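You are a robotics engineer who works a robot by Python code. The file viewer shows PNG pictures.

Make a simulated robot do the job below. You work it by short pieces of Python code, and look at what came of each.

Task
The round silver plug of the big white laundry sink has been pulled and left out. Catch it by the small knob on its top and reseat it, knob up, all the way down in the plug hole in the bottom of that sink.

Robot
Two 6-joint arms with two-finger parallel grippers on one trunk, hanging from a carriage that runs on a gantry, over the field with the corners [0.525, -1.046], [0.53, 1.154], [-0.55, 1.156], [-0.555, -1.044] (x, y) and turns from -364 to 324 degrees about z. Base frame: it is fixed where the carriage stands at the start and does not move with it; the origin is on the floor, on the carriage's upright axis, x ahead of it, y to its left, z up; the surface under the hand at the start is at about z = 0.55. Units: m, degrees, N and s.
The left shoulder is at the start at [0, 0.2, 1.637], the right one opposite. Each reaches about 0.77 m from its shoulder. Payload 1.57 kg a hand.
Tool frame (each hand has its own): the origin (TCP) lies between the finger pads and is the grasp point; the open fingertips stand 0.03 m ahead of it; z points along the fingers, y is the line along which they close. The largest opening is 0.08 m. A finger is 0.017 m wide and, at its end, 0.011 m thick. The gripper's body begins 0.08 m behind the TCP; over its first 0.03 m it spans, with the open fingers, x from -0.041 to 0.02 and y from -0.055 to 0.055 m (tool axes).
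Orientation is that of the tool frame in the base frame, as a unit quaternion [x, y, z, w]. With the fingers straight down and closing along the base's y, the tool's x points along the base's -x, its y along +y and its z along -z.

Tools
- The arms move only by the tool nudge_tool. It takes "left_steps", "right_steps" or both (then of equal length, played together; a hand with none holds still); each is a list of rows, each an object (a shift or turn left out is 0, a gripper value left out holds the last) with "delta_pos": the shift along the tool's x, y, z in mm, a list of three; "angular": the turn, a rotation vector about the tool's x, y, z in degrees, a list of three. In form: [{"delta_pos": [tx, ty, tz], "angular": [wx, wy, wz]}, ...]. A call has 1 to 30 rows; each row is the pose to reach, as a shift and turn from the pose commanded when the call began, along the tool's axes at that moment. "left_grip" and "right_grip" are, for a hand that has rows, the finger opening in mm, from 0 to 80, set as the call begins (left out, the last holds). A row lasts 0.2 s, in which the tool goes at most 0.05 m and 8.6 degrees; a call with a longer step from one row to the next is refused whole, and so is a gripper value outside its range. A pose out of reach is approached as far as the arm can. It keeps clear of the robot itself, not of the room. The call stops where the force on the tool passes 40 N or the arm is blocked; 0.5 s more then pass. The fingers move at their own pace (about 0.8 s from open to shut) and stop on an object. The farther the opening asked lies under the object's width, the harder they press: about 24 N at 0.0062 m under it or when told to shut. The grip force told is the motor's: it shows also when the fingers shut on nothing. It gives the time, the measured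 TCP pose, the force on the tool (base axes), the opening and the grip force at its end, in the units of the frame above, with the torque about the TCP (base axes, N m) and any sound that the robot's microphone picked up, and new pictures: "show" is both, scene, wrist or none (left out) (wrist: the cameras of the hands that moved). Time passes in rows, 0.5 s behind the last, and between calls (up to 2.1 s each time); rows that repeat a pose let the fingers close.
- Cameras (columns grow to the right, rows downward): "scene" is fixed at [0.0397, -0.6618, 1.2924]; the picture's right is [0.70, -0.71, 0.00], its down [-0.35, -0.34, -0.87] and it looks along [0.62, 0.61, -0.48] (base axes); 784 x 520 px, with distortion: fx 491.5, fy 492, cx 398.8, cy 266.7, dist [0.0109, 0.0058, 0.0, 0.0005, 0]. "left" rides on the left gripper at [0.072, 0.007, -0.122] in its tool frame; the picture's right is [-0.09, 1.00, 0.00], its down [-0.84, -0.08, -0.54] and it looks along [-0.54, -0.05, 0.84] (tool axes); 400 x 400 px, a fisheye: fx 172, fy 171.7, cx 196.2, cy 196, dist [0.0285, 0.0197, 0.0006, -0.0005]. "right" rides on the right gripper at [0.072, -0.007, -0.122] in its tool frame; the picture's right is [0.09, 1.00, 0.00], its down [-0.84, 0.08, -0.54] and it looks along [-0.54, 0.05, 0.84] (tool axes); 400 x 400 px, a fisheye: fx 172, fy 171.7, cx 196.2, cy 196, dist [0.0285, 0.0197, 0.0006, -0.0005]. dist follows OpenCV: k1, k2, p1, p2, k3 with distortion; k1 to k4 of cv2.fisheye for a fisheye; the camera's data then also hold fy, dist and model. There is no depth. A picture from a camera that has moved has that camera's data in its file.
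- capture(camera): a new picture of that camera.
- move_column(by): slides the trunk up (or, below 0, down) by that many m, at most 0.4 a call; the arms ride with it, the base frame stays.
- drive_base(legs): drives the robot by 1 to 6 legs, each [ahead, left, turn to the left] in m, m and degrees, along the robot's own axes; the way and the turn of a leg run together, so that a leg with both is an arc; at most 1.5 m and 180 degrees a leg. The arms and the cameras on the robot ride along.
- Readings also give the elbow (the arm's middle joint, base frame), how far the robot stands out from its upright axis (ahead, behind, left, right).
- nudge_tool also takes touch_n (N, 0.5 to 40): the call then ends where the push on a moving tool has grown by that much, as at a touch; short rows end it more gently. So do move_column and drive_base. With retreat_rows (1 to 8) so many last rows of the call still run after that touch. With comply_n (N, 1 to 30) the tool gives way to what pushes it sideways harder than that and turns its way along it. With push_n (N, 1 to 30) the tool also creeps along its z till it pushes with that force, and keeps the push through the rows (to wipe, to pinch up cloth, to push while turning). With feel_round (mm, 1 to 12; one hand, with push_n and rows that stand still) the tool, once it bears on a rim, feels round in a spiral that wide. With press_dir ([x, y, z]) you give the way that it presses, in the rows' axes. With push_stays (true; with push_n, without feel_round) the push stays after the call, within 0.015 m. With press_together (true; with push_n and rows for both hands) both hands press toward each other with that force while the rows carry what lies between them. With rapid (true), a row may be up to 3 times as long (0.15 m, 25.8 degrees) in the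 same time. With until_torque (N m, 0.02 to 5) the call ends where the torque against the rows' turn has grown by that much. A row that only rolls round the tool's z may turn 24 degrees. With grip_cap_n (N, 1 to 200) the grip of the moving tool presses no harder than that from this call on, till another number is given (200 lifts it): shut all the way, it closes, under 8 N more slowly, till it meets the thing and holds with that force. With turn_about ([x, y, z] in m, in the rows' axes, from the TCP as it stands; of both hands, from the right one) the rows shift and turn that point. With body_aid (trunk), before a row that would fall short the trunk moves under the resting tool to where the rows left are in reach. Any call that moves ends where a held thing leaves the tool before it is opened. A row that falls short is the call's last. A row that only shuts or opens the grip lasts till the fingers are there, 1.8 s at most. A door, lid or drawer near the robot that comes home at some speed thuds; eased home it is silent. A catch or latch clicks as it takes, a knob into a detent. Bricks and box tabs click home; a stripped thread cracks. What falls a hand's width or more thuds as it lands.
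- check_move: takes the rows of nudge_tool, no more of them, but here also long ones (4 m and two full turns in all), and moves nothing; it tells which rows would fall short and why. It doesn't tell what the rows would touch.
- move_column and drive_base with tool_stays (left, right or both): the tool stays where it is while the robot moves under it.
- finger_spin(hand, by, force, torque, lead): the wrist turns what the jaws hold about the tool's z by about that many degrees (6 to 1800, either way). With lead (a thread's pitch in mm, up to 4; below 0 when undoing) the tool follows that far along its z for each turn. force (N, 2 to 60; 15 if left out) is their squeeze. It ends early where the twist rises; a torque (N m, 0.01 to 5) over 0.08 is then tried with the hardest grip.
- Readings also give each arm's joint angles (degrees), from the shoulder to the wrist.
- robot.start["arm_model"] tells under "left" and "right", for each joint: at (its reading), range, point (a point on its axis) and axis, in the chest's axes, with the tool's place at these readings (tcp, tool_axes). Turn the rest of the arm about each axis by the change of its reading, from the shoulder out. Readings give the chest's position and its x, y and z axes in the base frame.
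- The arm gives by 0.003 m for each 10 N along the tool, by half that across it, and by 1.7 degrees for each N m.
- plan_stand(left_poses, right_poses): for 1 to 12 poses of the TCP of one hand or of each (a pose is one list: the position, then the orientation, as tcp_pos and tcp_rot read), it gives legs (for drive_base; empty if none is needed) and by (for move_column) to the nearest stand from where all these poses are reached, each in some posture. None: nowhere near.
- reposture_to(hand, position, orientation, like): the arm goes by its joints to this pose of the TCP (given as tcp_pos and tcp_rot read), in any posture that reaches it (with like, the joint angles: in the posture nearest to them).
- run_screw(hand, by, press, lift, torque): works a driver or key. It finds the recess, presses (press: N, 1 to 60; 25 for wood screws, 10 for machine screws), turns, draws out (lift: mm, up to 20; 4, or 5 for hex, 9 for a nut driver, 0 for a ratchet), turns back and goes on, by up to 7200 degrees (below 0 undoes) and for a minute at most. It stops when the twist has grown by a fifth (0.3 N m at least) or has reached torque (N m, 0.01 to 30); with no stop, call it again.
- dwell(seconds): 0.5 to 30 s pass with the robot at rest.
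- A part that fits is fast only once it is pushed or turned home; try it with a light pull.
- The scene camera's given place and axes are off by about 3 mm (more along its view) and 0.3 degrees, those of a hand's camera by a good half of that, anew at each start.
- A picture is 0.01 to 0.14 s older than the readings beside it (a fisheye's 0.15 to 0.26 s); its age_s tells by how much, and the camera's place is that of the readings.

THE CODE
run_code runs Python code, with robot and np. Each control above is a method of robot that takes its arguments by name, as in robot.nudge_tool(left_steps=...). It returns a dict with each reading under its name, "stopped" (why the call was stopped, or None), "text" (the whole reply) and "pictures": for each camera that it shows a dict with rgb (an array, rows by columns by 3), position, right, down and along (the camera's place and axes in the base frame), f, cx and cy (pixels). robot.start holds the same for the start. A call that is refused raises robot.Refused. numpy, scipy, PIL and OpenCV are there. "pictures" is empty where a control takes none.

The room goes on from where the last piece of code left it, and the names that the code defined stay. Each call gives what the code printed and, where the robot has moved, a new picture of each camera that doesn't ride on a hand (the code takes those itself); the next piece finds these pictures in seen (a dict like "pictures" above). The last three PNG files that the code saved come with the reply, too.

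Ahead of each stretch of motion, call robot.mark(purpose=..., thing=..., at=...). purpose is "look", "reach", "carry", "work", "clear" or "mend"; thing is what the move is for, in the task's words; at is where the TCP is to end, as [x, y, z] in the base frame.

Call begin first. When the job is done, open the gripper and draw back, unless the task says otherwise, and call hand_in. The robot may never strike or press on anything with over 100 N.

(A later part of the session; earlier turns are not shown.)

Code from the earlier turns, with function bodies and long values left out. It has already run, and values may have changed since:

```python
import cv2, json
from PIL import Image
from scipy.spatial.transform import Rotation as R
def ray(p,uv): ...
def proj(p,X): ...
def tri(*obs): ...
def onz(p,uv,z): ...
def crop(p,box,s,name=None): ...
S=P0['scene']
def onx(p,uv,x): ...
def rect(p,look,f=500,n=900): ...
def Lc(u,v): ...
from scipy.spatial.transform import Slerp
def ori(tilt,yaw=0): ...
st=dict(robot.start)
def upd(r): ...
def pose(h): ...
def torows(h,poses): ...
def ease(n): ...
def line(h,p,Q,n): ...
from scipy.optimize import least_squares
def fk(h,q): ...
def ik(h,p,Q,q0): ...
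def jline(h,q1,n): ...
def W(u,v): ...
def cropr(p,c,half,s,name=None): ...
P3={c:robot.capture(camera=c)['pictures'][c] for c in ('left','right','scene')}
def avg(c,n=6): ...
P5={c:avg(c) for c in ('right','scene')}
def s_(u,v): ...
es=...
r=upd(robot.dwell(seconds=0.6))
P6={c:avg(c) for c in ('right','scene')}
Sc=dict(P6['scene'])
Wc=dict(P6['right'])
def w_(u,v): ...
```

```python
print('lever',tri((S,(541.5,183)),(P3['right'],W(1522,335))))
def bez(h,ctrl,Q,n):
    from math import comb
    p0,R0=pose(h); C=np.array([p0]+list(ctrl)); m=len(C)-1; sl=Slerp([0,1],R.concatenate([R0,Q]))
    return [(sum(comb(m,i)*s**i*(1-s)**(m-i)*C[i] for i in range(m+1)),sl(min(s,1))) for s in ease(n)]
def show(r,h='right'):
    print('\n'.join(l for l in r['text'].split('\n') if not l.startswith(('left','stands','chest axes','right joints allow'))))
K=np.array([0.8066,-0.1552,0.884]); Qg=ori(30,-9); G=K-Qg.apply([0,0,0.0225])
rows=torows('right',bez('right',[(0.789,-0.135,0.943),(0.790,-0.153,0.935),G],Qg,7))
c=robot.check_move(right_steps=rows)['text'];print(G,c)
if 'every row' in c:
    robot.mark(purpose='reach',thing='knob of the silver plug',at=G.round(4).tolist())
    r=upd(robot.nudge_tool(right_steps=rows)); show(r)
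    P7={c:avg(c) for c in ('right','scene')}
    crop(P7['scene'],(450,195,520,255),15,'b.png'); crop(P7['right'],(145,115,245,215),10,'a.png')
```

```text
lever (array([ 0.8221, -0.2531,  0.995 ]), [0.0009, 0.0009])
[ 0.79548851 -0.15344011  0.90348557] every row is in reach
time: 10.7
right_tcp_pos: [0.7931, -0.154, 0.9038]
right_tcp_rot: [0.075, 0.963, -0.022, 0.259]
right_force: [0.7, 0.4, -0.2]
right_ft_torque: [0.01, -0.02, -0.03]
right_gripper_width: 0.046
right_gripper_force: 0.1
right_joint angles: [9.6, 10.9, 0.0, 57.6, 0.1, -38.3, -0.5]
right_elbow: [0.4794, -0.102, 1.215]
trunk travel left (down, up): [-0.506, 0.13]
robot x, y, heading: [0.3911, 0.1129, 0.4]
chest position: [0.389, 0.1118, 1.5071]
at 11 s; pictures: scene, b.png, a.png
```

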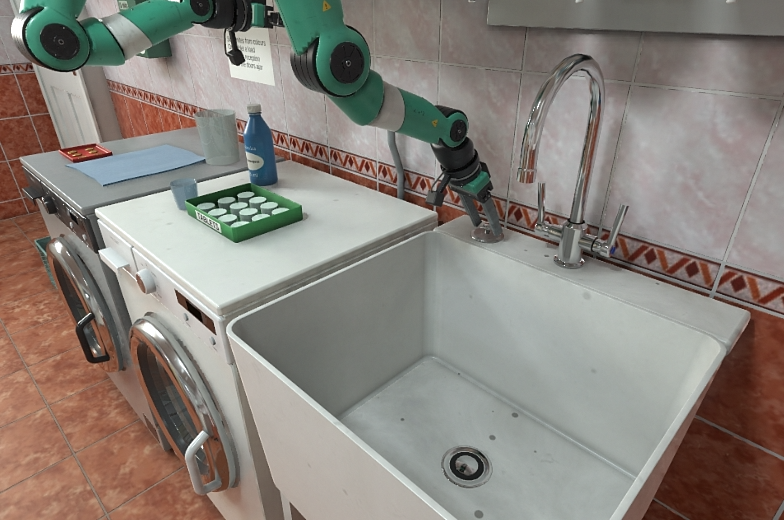

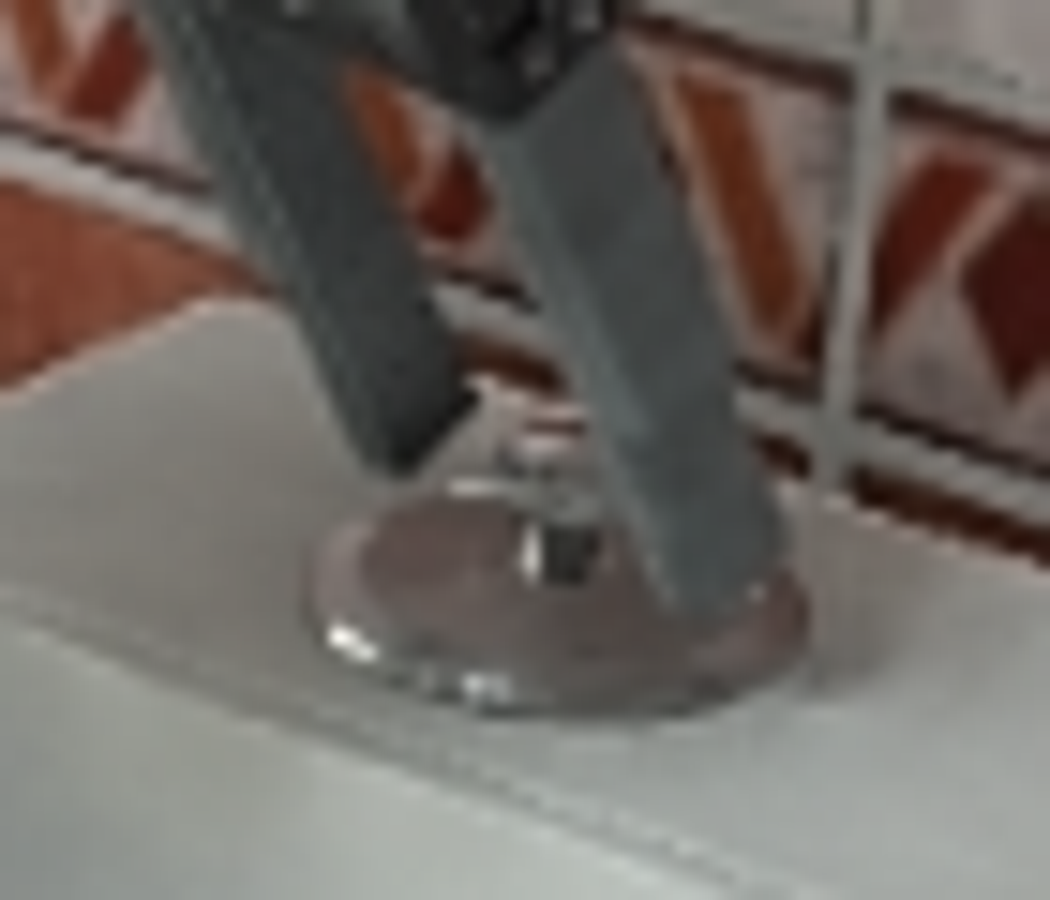

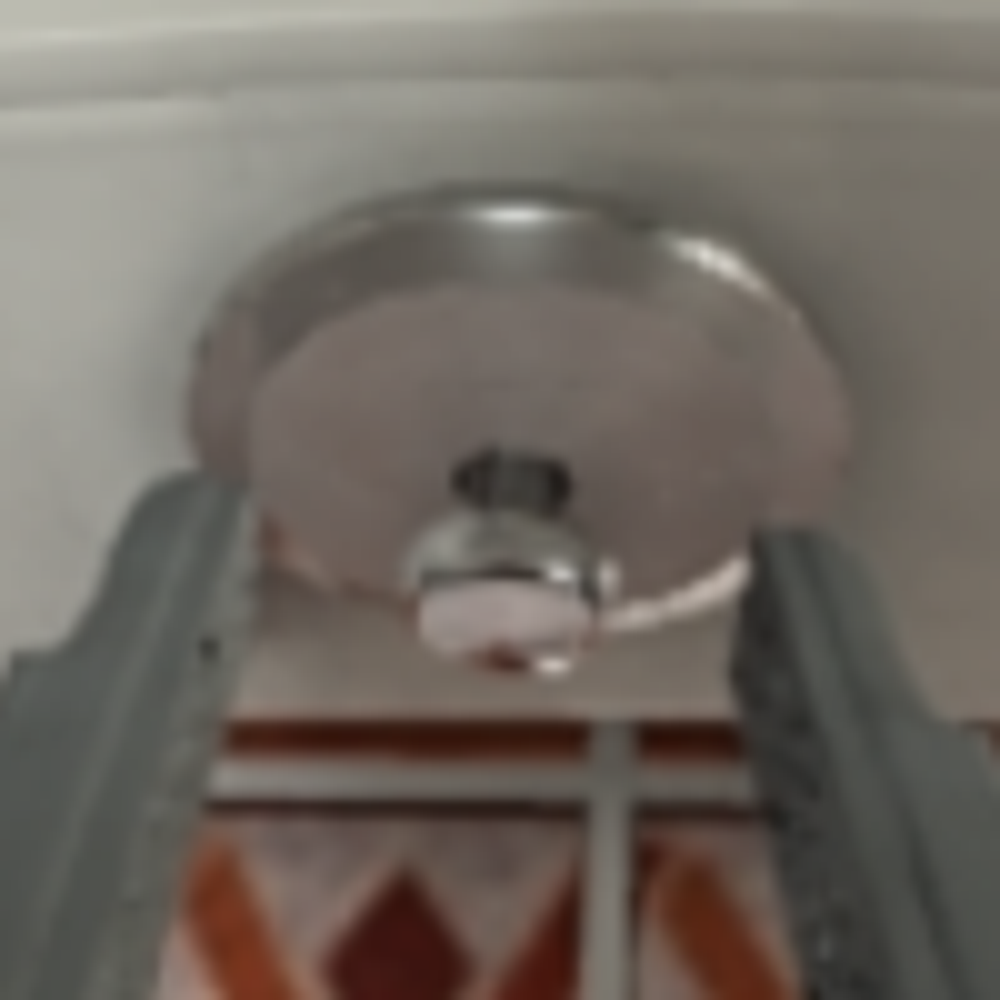

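```python
def corr(p):
    p=dict(p)
    if p['model']=='fisheye': p['cx']-=0.7;p['cy']+=0.3
    else: p['cy']-=1.0;p['cx']-=0.1
    return p
p,Q=pose('right')
for g in (lambda x:x,corr):
    X,e=tri((g(P6['scene']),s_(390,246)),(g(P7['right']),(145+50.4-.5,115+59.2-.5)))
    print(X,e,(Q.inv().apply(X-p)*1000).round(1))
    X,e=tri((g(P6['right']),w_(362,640)),(g(P7['right']),(145+50.4-.5,115+59.2-.5)))
    print(X,e,(Q.inv().apply(X-p)*1000).round(1))
tips=np.array([p+Q.apply([x,y,0.03]) for y in (-0.034,-0.023,0.023,0.034) for x in (-0.0085,0.0085)])
print(((proj(P7['scene'],tips)+.5-[450,195])*15).round())
print(Q.inv().apply(P7['right']['position']-p))
```

```text
[ 0.8062 -0.1571  0.8841] [0.003, 0.003] [-1.7 -1.  23.8]
[ 0.8106 -0.1578  0.8785] [0.0011, 0.0011] [-2.8 -0.9 30.9]
[ 0.8081 -0.1566  0.8817] [0.0024, 0.0024] [-2.1 -0.2 26.8]
[ 0.8106 -0.1571  0.8781] [0.001, 0.001] [-2.5 -0.2 31.1]
[[787. 570.]
 [703. 658.]
 [725. 542.]
 [641. 629.]
 [477. 430.]
 [394. 514.]
 [420. 404.]
 [338. 487.]]
[ 0.07002962 -0.00595744 -0.12038173]
at 11 s; pictures: none, as the robot has not moved
```

```python
P8={c:avg(c,8) for c in ('right','scene')}
print(P8['right']['position'],P7['right']['position'])
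for c in P8: print(np.abs(P8[c]['rgb'].astype(int)-P7[c]['rgb']).max())
def overlay(pic,box,s,curves,name=None):
    im=np.array(crop(pic,box,s))
    for pts,col in curves:
        q=((proj(pic,np.array(pts))+.5-box[:2])*s).round().astype(np.int32)
        cv2.polylines(im,[q],True,col,1,cv2.LINE_AA)
    if name: Image.fromarray(im).save(name)
    return im
def circ(c,r,Q=R.identity()):
    t=np.linspace(0,2*np.pi,48,endpoint=False); return np.array(c)+Q.apply(np.stack([r*np.cos(t),r*np.sin(t),0*t],1))
cur=[([p+Q.apply([x,y,z]) for x,z in ((-.0085,0),(.0085,0),(.0085,.03),(-.0085,.03))],(0,255,0)) for y in (-.023,.023)]
cur+=[(circ(K+[0,0,dz],rr_),(255,255,0)) for dz,rr_ in ((0.0045,.008),(0,.0095),(-.014,.005),(-.014,.027),(-.018,.034))]
overlay(P8['scene'],(450,195,520,255),15,cur,'b.png');overlay(P8['right'],(145,115,245,215),10,cur,'a.png');
```

```text
[ 0.6727 -0.1408  0.9728] [ 0.6727 -0.1408  0.9728]
4
2
at 11 s; pictures: b.png, a.png
```

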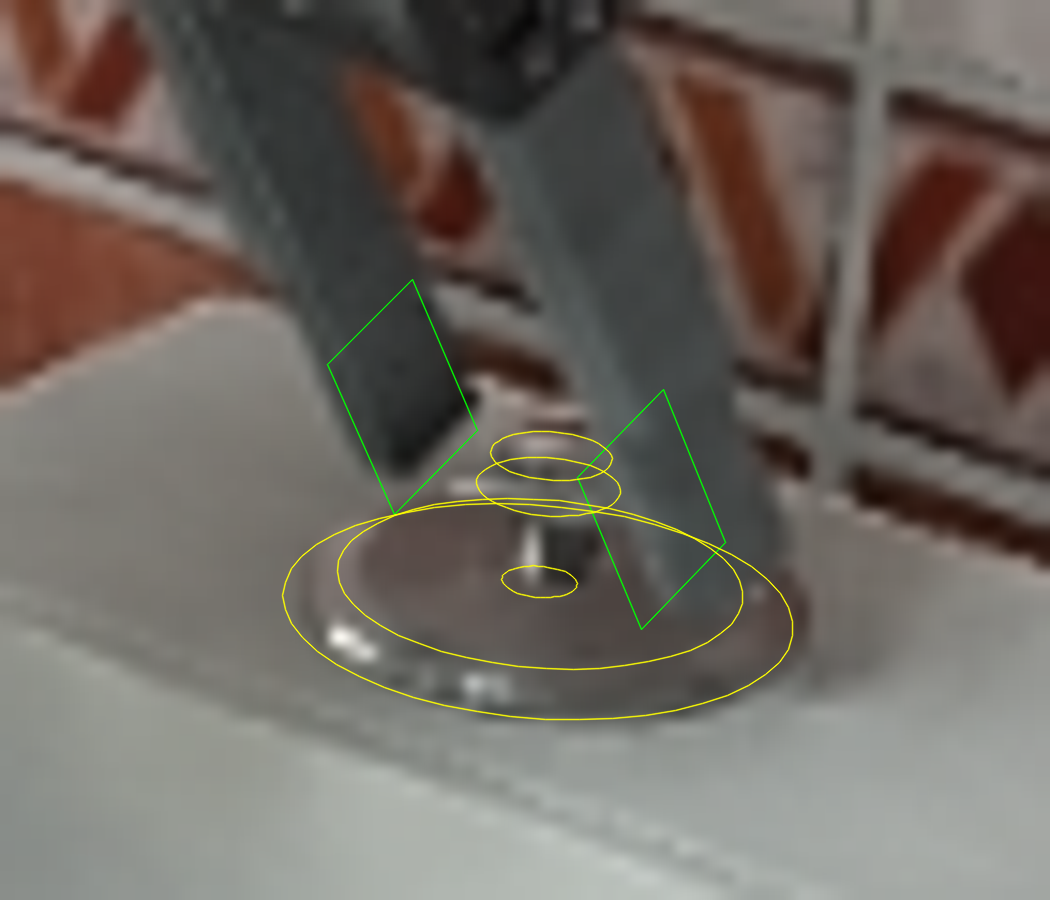

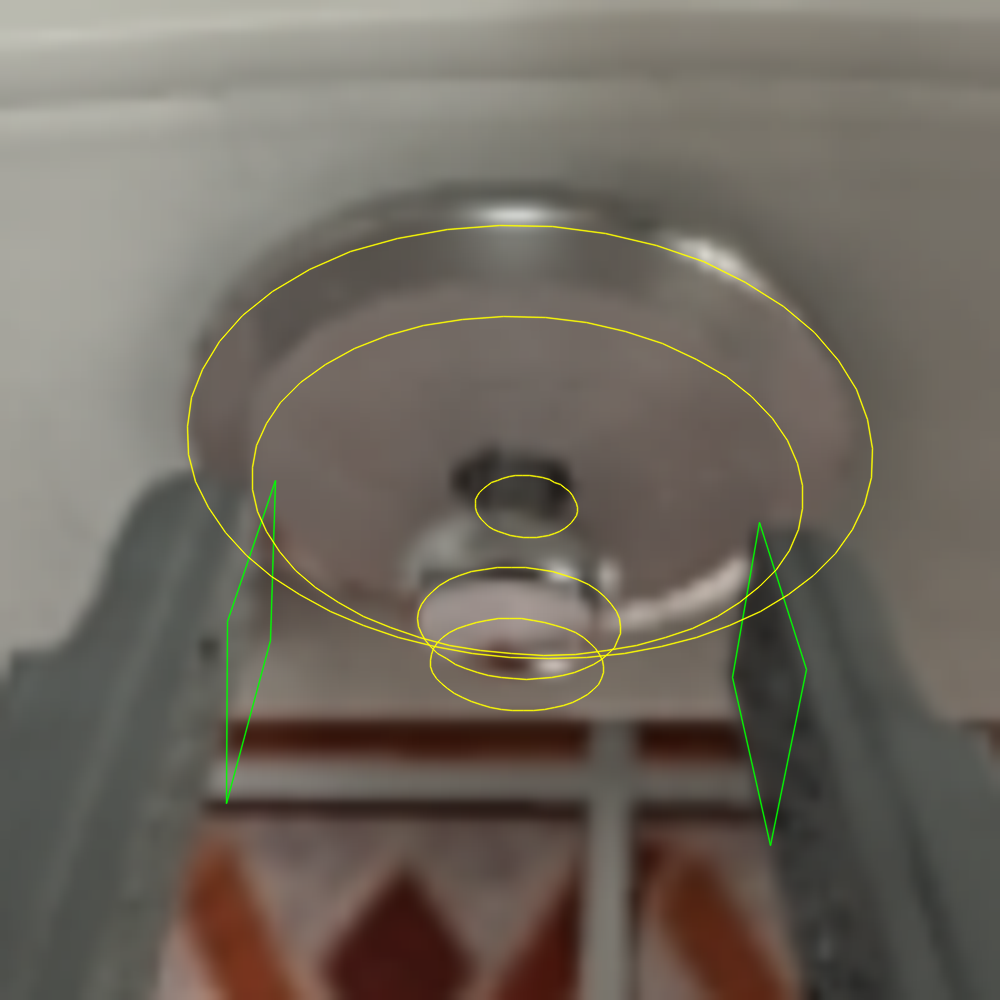

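```python
robot.mark(purpose='reach',thing='knob of the silver plug',at=(G+Qg.apply([-0.0008,0,0.0033])).round(4).tolist())
r=upd(robot.nudge_tool(right_steps=[dict(delta_pos=[-0.8,0,3.3])]*5,right_grip=0,grip_cap_n=23.5)); show(r)
P9={c:avg(c) for c in ('right','scene')}
crop(P9['scene'],(450,195,520,255),15,'b.png'); crop(P9['right'],(145,115,245,215),10,'a.png')
```

```text
time: 11.8
right_tcp_pos: [0.7966, -0.1531, 0.9016]
right_tcp_rot: [0.075, 0.963, -0.021, 0.259]
right_force: [-1.9, 0.2, 2.6]
right_mean force: [-0.73, 0.41, 1.85]
right_ft_torque: [-0.08, -0.04, -0.01]
right_gripper_width: 0.0197
right_gripper_force: 24.4
right_joint angles: [9.6, 11.8, 0.0, 55.6, 0.2, -37.3, -0.5]
right_elbow: [0.4813, -0.1036, 1.2142]
trunk travel left (down, up): [-0.506, 0.13]
robot x, y, heading: [0.3911, 0.1129, 0.4]
chest position: [0.389, 0.1118, 1.5071]
at 12 s; pictures: scene, b.png, a.png
```

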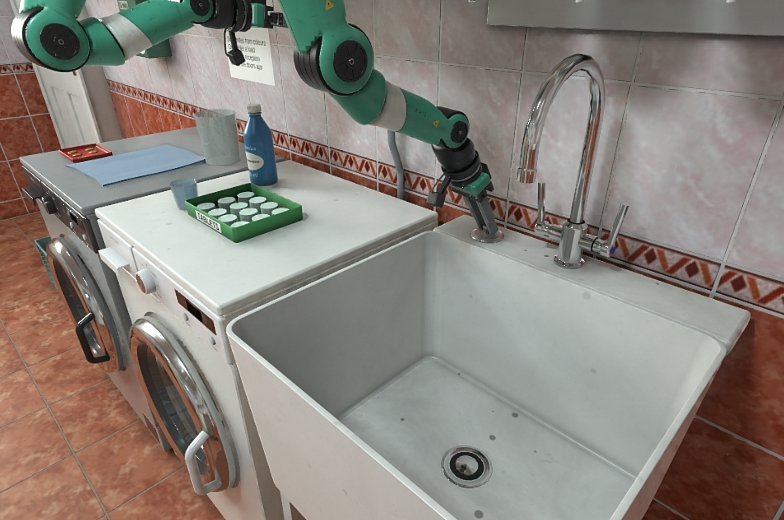

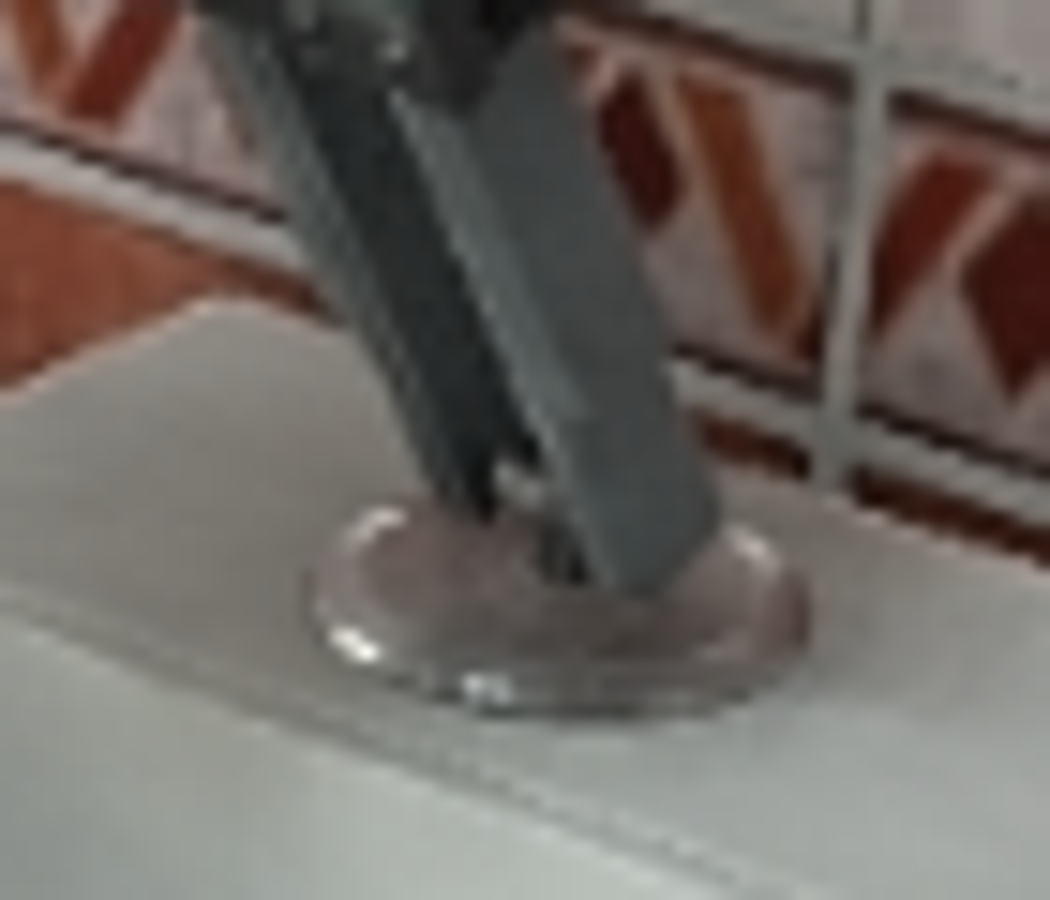

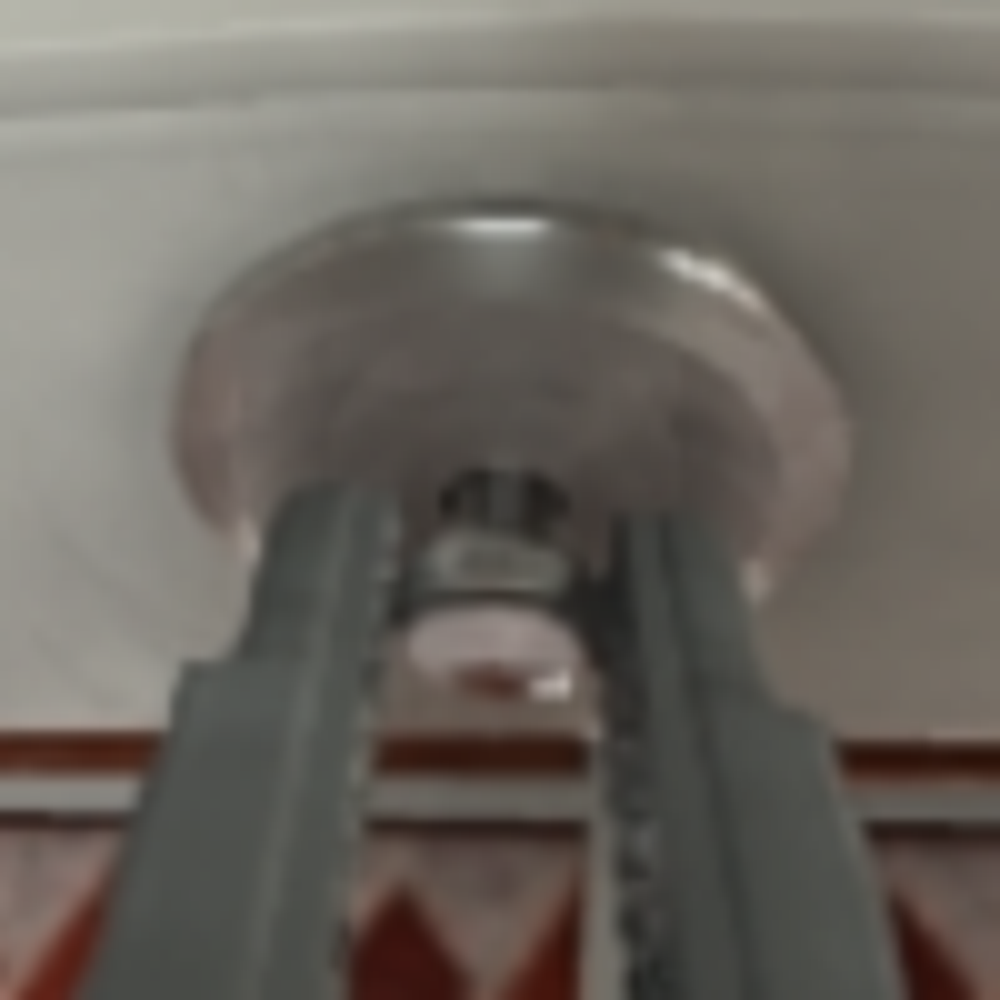

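```python
Gp=pose('right')
H=np.array([0.550,-0.329,0.554]); Qh=ori(30,-56)
T=np.r_[(H-Qh.apply([0,0,0.025]))[:2],0.81]
path=bez('right',[(0.797,-0.153,0.955),(0.75,-0.16,0.95),(0.57,-0.26,0.95),T],Qh,15)
q=np.array(st['right_joint angles']);ch=np.array(st['chest position'])
ok=True
for p_,Q_ in path:
    q,e=ik('right',p_-ch,Q_,q); print(p_.round(3),q.round(0))
    if 0.69<p_[0]<0.78 and p_[2]<0.92: ok=False
rows=torows('right',path)
c=robot.check_move(right_steps=rows)['text'];print(c,ok)
if 'every row' in c and ok:
    robot.mark(purpose='carry',thing='silver plug',at=[round(T[0],4),round(T[1],4),0.593])
    r=upd(robot.nudge_tool(right_steps=rows)); show(r)
    P10={c:avg(c) for c in ('right','scene')}
    cropr(P10['scene'],proj(P10['scene'],T-[0,0,0.03])[0],45,10,'b.png'); crop(P10['right'],(95,30,295,230),5,'a.png')
```

```text
[ 0.797 -0.153  0.904] [  9.  12.   0.  56.  -1. -38.   1.]
[ 0.796 -0.153  0.911] [  8.  11.   0.  60.  -2. -40.   4.]
[ 0.793 -0.154  0.92 ] [  8.   9.   0.  64.  -5. -44.   9.]
[ 0.787 -0.156  0.929] [  7.   7.   0.  70.  -7. -47.  14.]
[ 0.774 -0.161  0.937] [  7.   4.   0.  75.  -9. -51.  19.]
[ 0.753 -0.17   0.941] [  7.   1.   0.  81. -11. -53.  23.]
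[ 0.724 -0.184  0.941] [  9.  -4.   0.  86. -13. -54.  26.]
[ 0.689 -0.203  0.936] [ 14.  -9.   0.  89. -13. -53.  26.]
[ 0.651 -0.225  0.925] [ 21. -13.   0.  90. -12. -49.  24.]
[ 0.614 -0.25   0.908] [ 30. -15.   0.  87. -10. -43.  19.]
[ 0.584 -0.273  0.885] [ 40. -15.   0.  81.  -6. -37.  12.]
[ 0.563 -0.292  0.86 ] [ 49. -12.   0.  71.  -3. -29.   5.]
[ 0.55  -0.307  0.835] [ 54.  -7.   0.  59.  -0. -22.   0.]
[ 0.545 -0.316  0.817] [ 56.  -2.   0.  46.   1. -14.  -1.]
[ 0.543 -0.319  0.81 ] [ 56.   1.   0.  40.   1. -11.  -2.]
every row is in reach True
time: 15.5
right_tcp_pos: [0.542, -0.3174, 0.8077]
right_tcp_rot: [0.454, 0.853, -0.121, 0.228]
right_force: [0.0, 0.8, -0.3]
right_ft_torque: [0.03, -0.04, 0.0]
right_gripper_width: 0.0197
right_gripper_force: 23.8
right_joint angles: [57.4, 0.9, 0.0, 39.3, 3.2, -10.4, -3.9]
right_elbow: [0.4103, -0.1184, 1.2068]
trunk travel left (down, up): [-0.506, 0.13]
robot x, y, heading: [0.3911, 0.1129, 0.4]
chest position: [0.389, 0.1118, 1.5071]
at 15 s; pictures: scene, b.png, a.png
```

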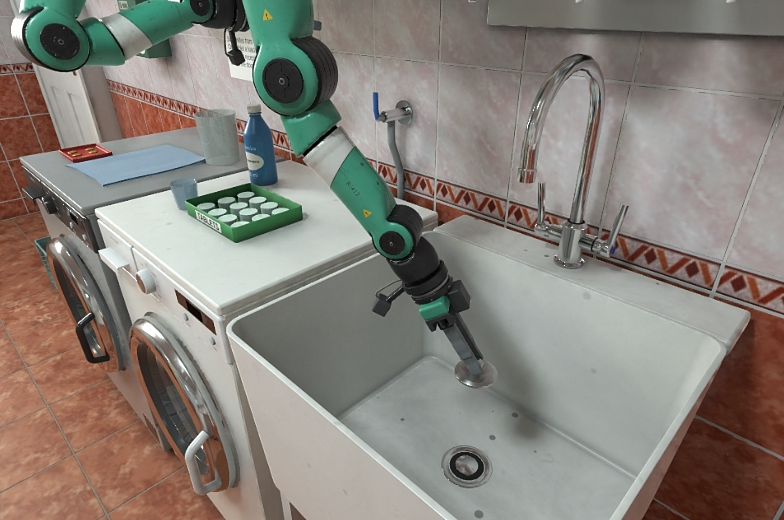

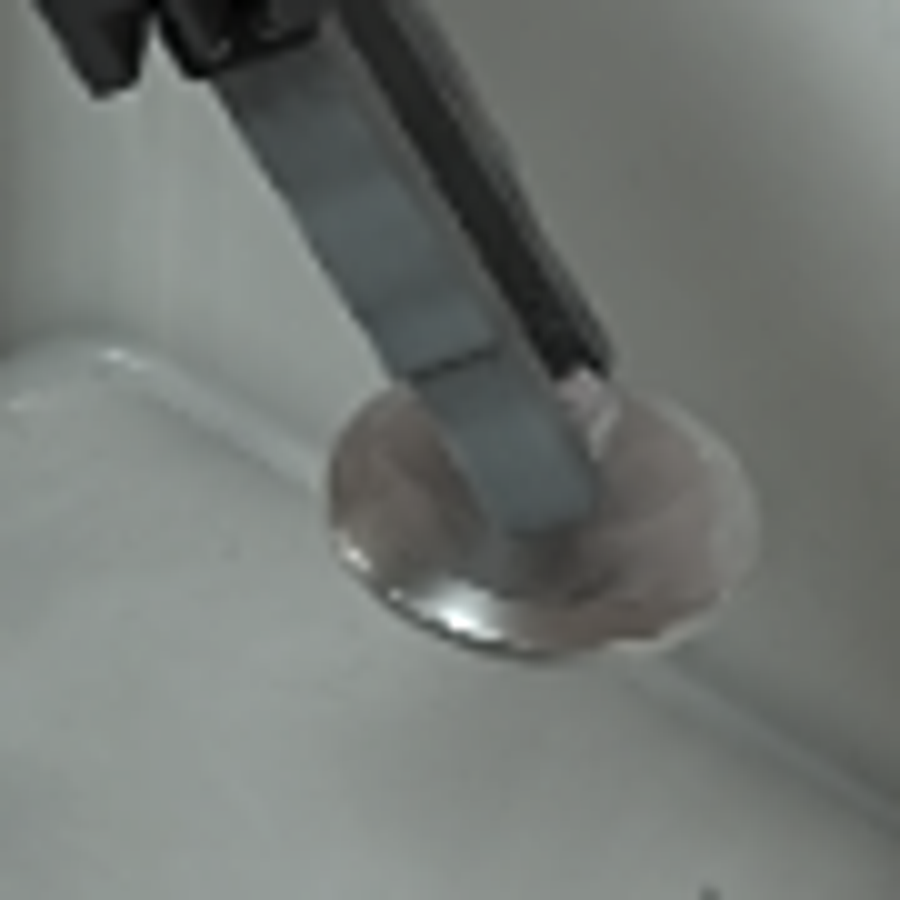

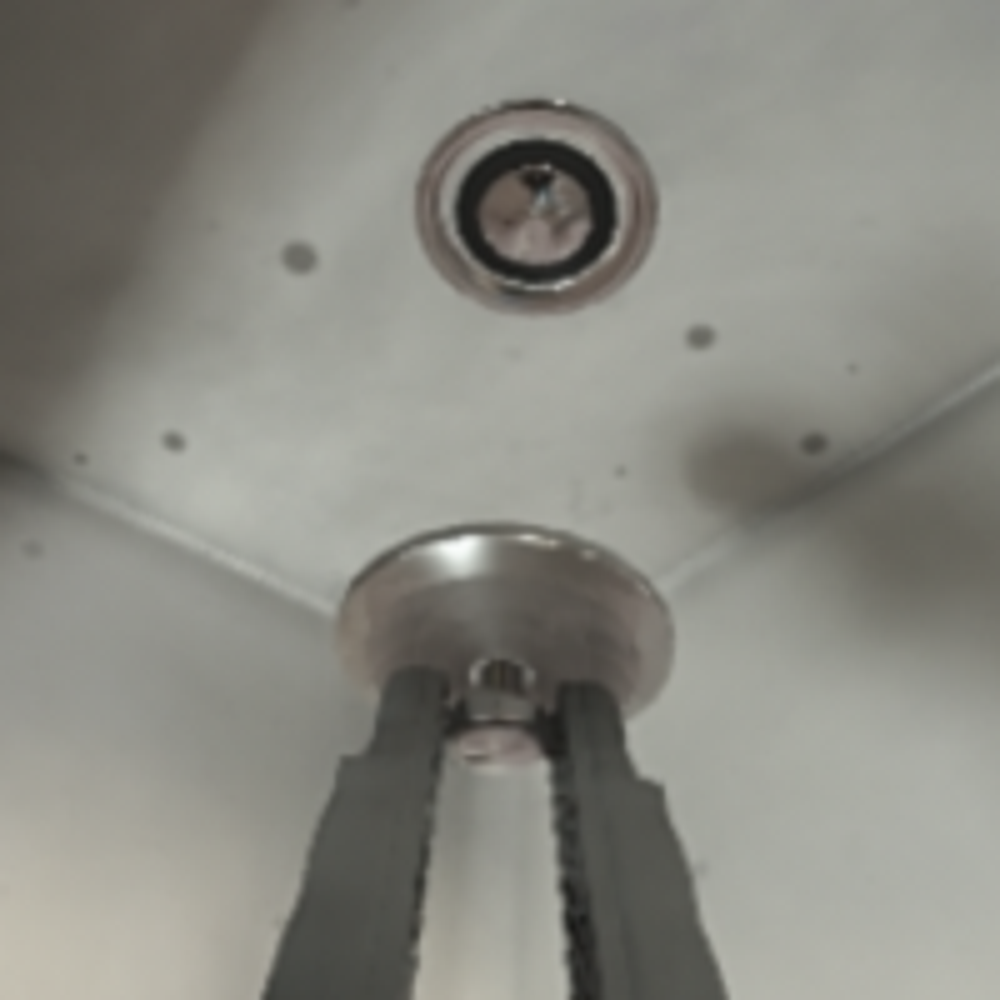

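```python
print(tri((P10['right'],(95+537/5-.5,30+211/5-.5)),(S,(466.5,465.6))))
print('spot',tri((P10['right'],(95+299/5-.5,30+257/5-.5)),(S,(478.5,514))),tri((P10['right'],(95+700/5-.5,30+337/5-.5)),(S,(492,437))))
r=upd(robot.move_column(by=-0.19)); show(r)
P11={c:avg(c) for c in ('right','scene')}
crop(P11['scene'],(425,410,515,500),11,'b.png'); crop(P11['right'],(140,90,250,200),9,'a.png')
```

```text
(array([ 0.5506, -0.3272,  0.5524]), [0.0028, 0.0028])
spot (array([ 0.4892, -0.3982,  0.5528]), [0.0031, 0.0031]) (array([ 0.6342, -0.324 ,  0.5552]), [0.0025, 0.0025])
time: 18.3
right_tcp_pos: [0.5411, -0.3181, 0.6184]
right_tcp_rot: [0.455, 0.853, -0.121, 0.226]
right_force: [0.6, -0.7, -1.0]
right_ft_torque: [0.01, 0.01, 0.01]
right_gripper_width: 0.0197
right_gripper_force: 24.3
right_joint angles: [57.3, 0.6, 0.0, 39.9, 2.7, -10.8, -3.3]
right_elbow: [0.4082, -0.1142, 1.0139]
trunk travel left (down, up): [-0.316, 0.32]
robot x, y, heading: [0.3911, 0.1129, 0.4]
chest position: [0.3882, 0.1138, 1.3168]
at 18 s; pictures: scene, b.png, a.png
```

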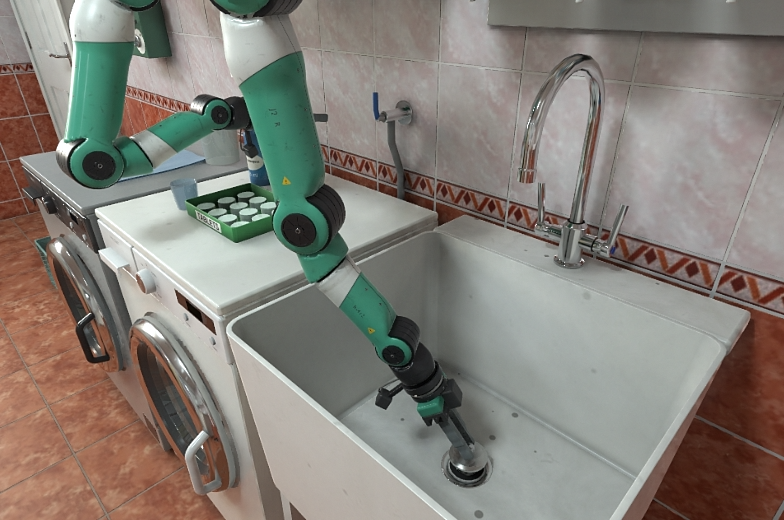

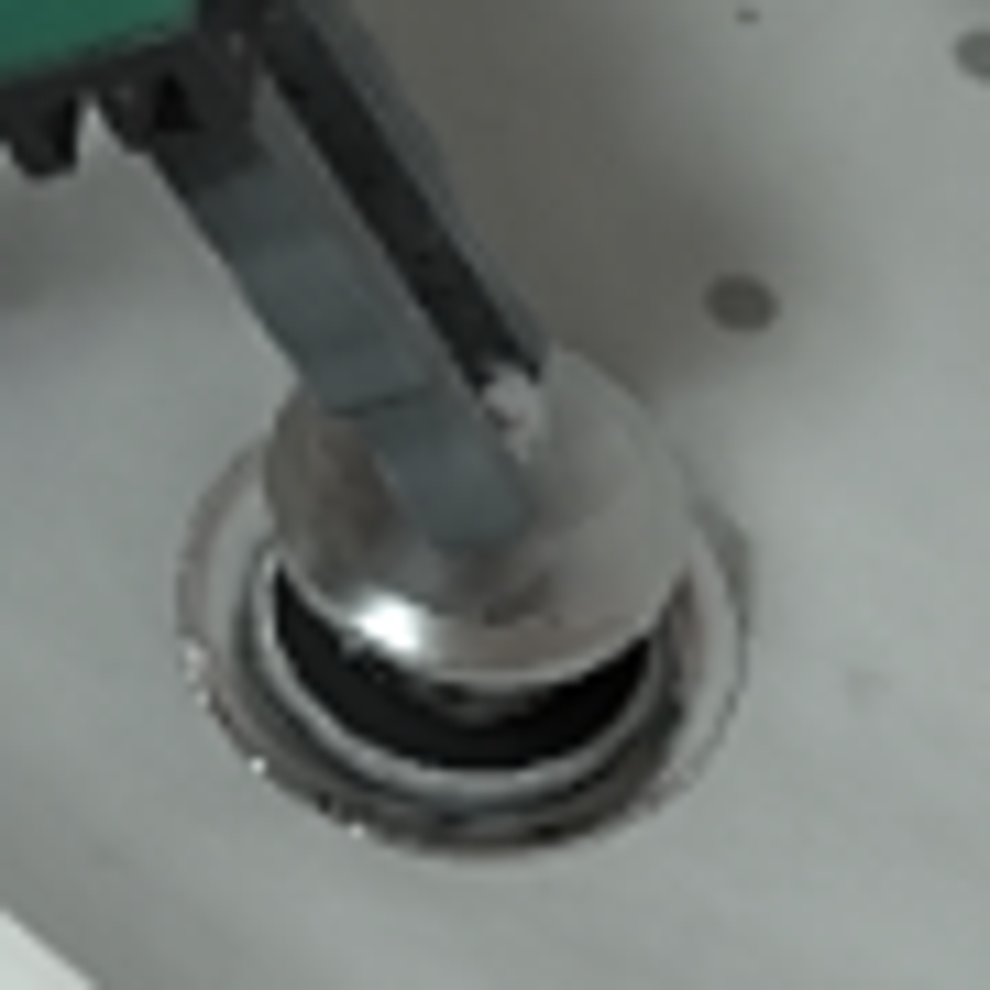

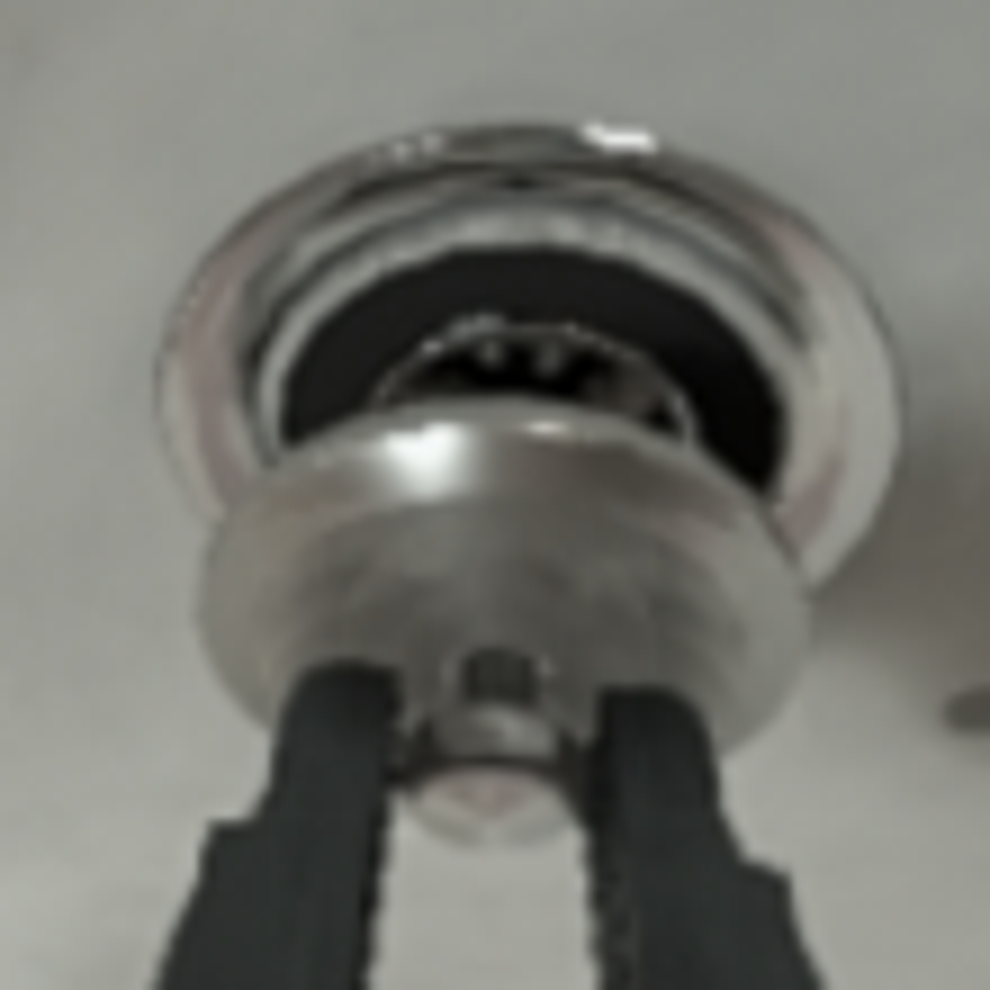

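```python
def fitc(sets,x0):
    def f(x):
        out=[]
        for p,e,g in sets:
            for uv in e:
                o,d=ray(p,g(*uv)); X=o+d*(x[2]-o[2])/d[2]; out.append((np.hypot(*(X-x[:3])[:2])-x[3])*1000)
        return out
    s=least_squares(f,x0); return s.x.round(4),round(np.std(s.fun),2)
gs=lambda u,v:(425+u/11-.5,410+v/11-.5); gw=lambda u,v:(140+u/9-.5,90+v/9-.5); g0=lambda u,v:(420+u/8-.5,430+v/8-.5)
a,b=P11['scene'],P11['right']
plug_s=[(262,480),(275,420),(300,380),(560,348),(620,385),(675,450),(697,530),(680,600),(640,645),(580,675),(510,688),(440,678),(320,610),(280,555)]
plug_w=[(197,605),(215,535),(280,460),(370,415),(450,400),(520,398),(600,410),(700,455),(775,525),(810,620),(795,700),(740,755),(260,725),(215,670)]
fl_s=[(176,595),(195,515),(250,445),(200,700),(255,775),(340,832),(470,857),(580,843),(680,790),(735,710),(752,620),(735,545)]
fl_w=[(155,390),(180,290),(250,205),(370,145),(520,120),(660,140),(780,195),(865,290),(907,410),(880,520),(820,585),(175,470),(205,520)]
bl_s=[(272,590),(285,655),(340,722),(410,760),(490,771),(570,755),(630,710),(655,650)]
bl_w=[(280,425),(300,360),(360,297),(440,258),(530,246),(620,258),(700,300),(765,370),(787,440),(775,495)]
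PL=fitc([(a,plug_s,gs),(b,plug_w,gw)],[.55,-.33,.58,.034]);FL=fitc([(a,fl_s,gs),(b,fl_w,gw)],[.55,-.33,.555,.045]);BL=fitc([(a,bl_s,gs),(b,bl_w,gw)],[.55,-.33,.555,.03])
print(PL,FL,BL)
p,Q=pose('right'); print('plug predicted',p+Q.apply(Gp[1].inv().apply(np.array([0.8076,-0.1555,0.865])-Gp[0])))
cur=[(circ(x[0][:3],x[0][3]),(255,255,0)) for x in (PL,FL,BL)]
overlay(a,(425,410,515,500),11,cur,'b.png');overlay(b,(140,90,250,200),9,cur,'a.png');
```

```text
(array([ 0.5512, -0.3289,  0.5803,  0.0351]), np.float64(1.9)) (array([ 0.5516, -0.327 ,  0.5515,  0.0461]), np.float64(2.28)) (array([ 0.5517, -0.3268,  0.552 ,  0.0307]), np.float64(1.98))
plug predicted [ 0.54668586 -0.32756918  0.58171959]
at 18 s; pictures: b.png, a.png
```

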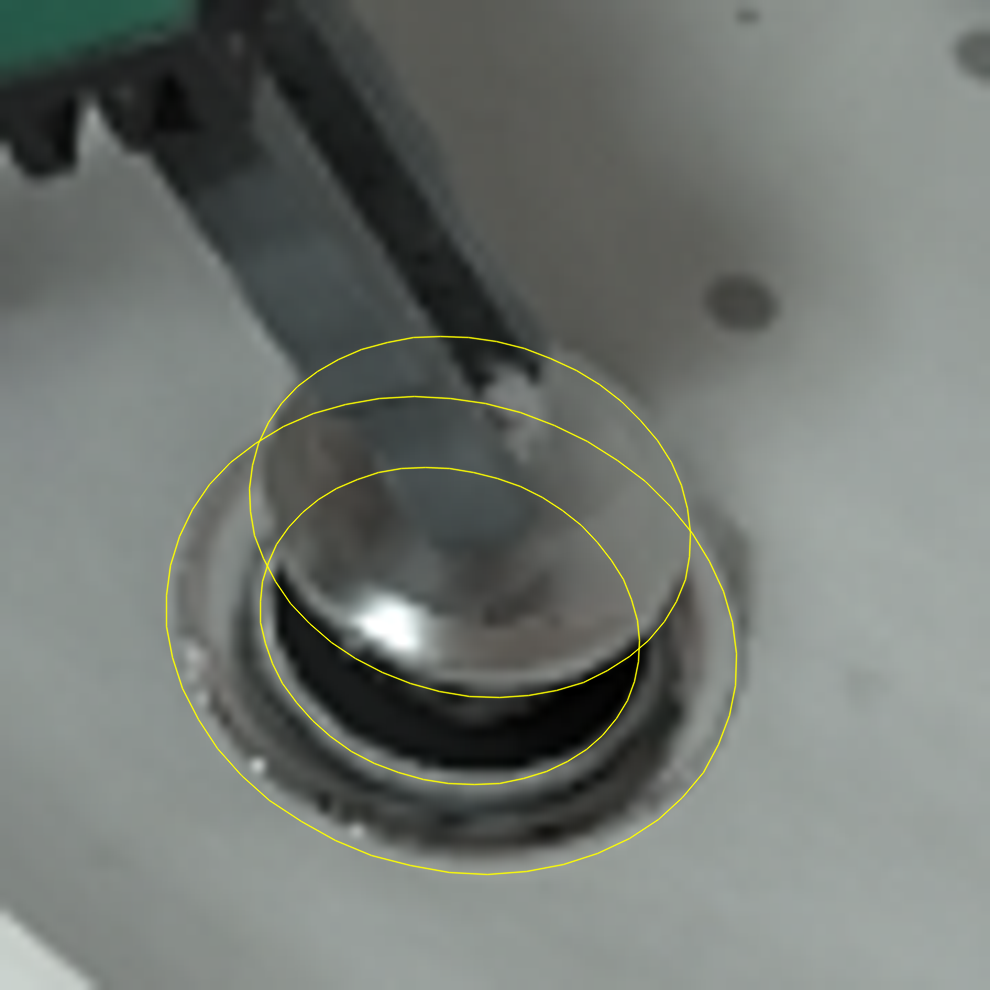

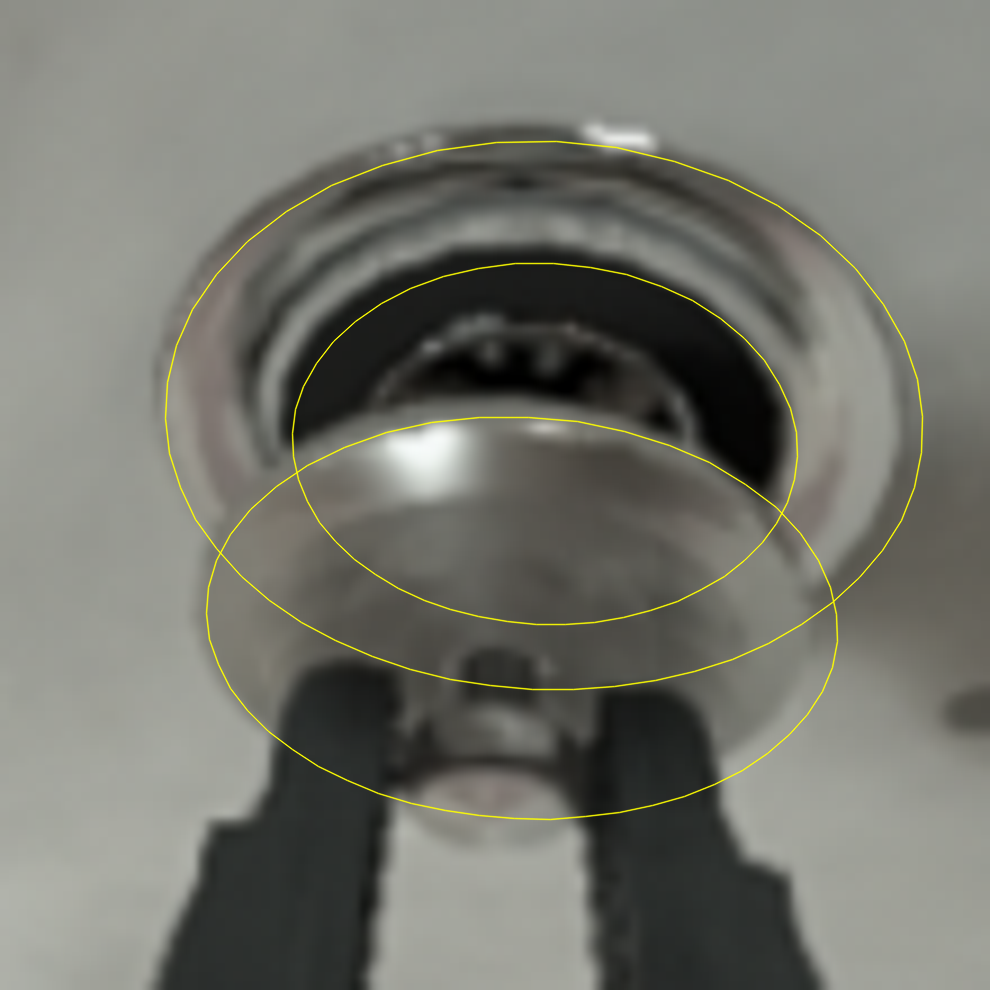

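```python
oa,da=ray(a,gs(470,600));ob,db=ray(b,gw(520,500));nrm=np.cross(da,db);nrm/=np.linalg.norm(nrm)
best=None
for t in np.arange(-0.008,0.0081,0.0005):
    a2=dict(a);a2['position']=a['position']+t*nrm
    res=[fitc([(a2,s1,gs),(b,s2,gw)],x0[0]) for s1,s2,x0 in ((plug_s,plug_w,PL),(fl_s,fl_w,FL),(bl_s,bl_w,BL))]
    sc=sum(x[1] for x in res)
    if best is None or sc<best[0]: best=(sc,t,res)
print(best)
soff=best[1]*nrm
dxy=(best[2][1][0]+best[2][2][0])[:3]/2-best[2][0][0][:3];print(dxy)
for dz in (0.008,0.015,0.03,0.036):
    print(dz,robot.check_move(right_steps=torows('right',[(p+[dxy[0],dxy[1],-dz*k/4],Q) for k in range(1,5)]))['text'])
```

```text
(np.float64(1.67), np.float64(0.005000000000000011), [(array([ 0.5489, -0.3292,  0.5791,  0.0349]), np.float64(0.56)), (array([ 0.5499, -0.327 ,  0.5495,  0.0462]), np.float64(0.88)), (array([ 0.5503, -0.3272,  0.5504,  0.0309]), np.float64(0.23))])
[ 0.0012   0.0021  -0.02915]
0.008 every row is in reach
0.015 every row is in reach
0.03 right hand would fall short: row 3, 4 (row 3: the arm is stretched; short by 0.009 m and 0.0 degrees; the last pose is in reach with the trunk moved by -0.1 m; with body_aid the robot looks for a place from which the rows are in reach)
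0.036 right hand would fall short: row 2, 3, 4 (row 2: the arm is stretched; short by 0.004 m and 0.0 degrees; the last pose is in reach with the trunk moved by -0.1 m; with body_aid the robot looks for a place from which the rows are in reach)
at 18 s; pictures: scene
```

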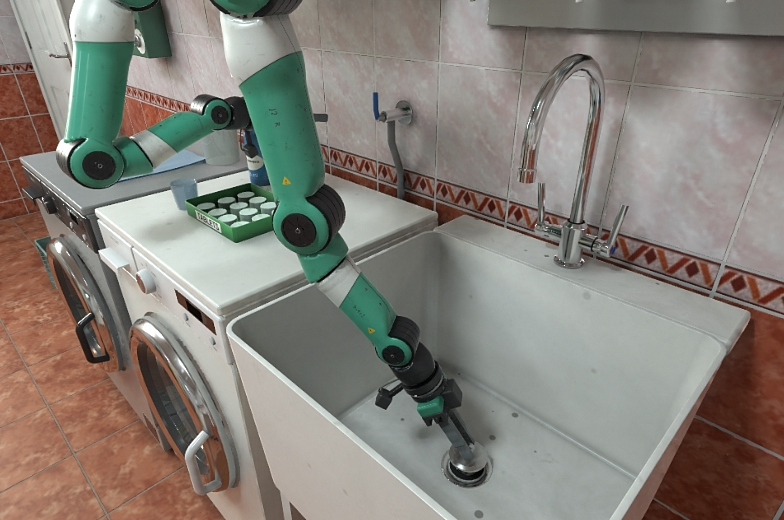

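```python
robot.mark(purpose='carry',thing='silver plug',at=[0.5423,-0.316,0.592])
r=upd(robot.move_column(by=-0.019,touch_n=4)); show(r)
P12={c:avg(c) for c in ('right','scene')}
crop(P12['scene'],(425,410,515,500),11,'b.png'); crop(P12['right'],(140,90,250,200),9,'a.png')
```

```text
time: 20.1
right_tcp_pos: [0.5409, -0.3181, 0.5996]
right_tcp_rot: [0.455, 0.853, -0.121, 0.226]
right_force: [0.2, 0.0, -0.1]
right_ft_torque: [0.02, 0.04, -0.02]
right_gripper_width: 0.0197
right_gripper_force: 23.8
right_joint angles: [57.2, 0.8, 0.0, 39.5, 2.6, -10.5, -3.2]
right_elbow: [0.4109, -0.1215, 0.9956]
trunk travel left (down, up): [-0.297, 0.339]
robot x, y, heading: [0.3911, 0.1129, 0.4]
chest position: [0.3895, 0.1119, 1.2976]
at 20 s; pictures: scene, b.png, a.png
```

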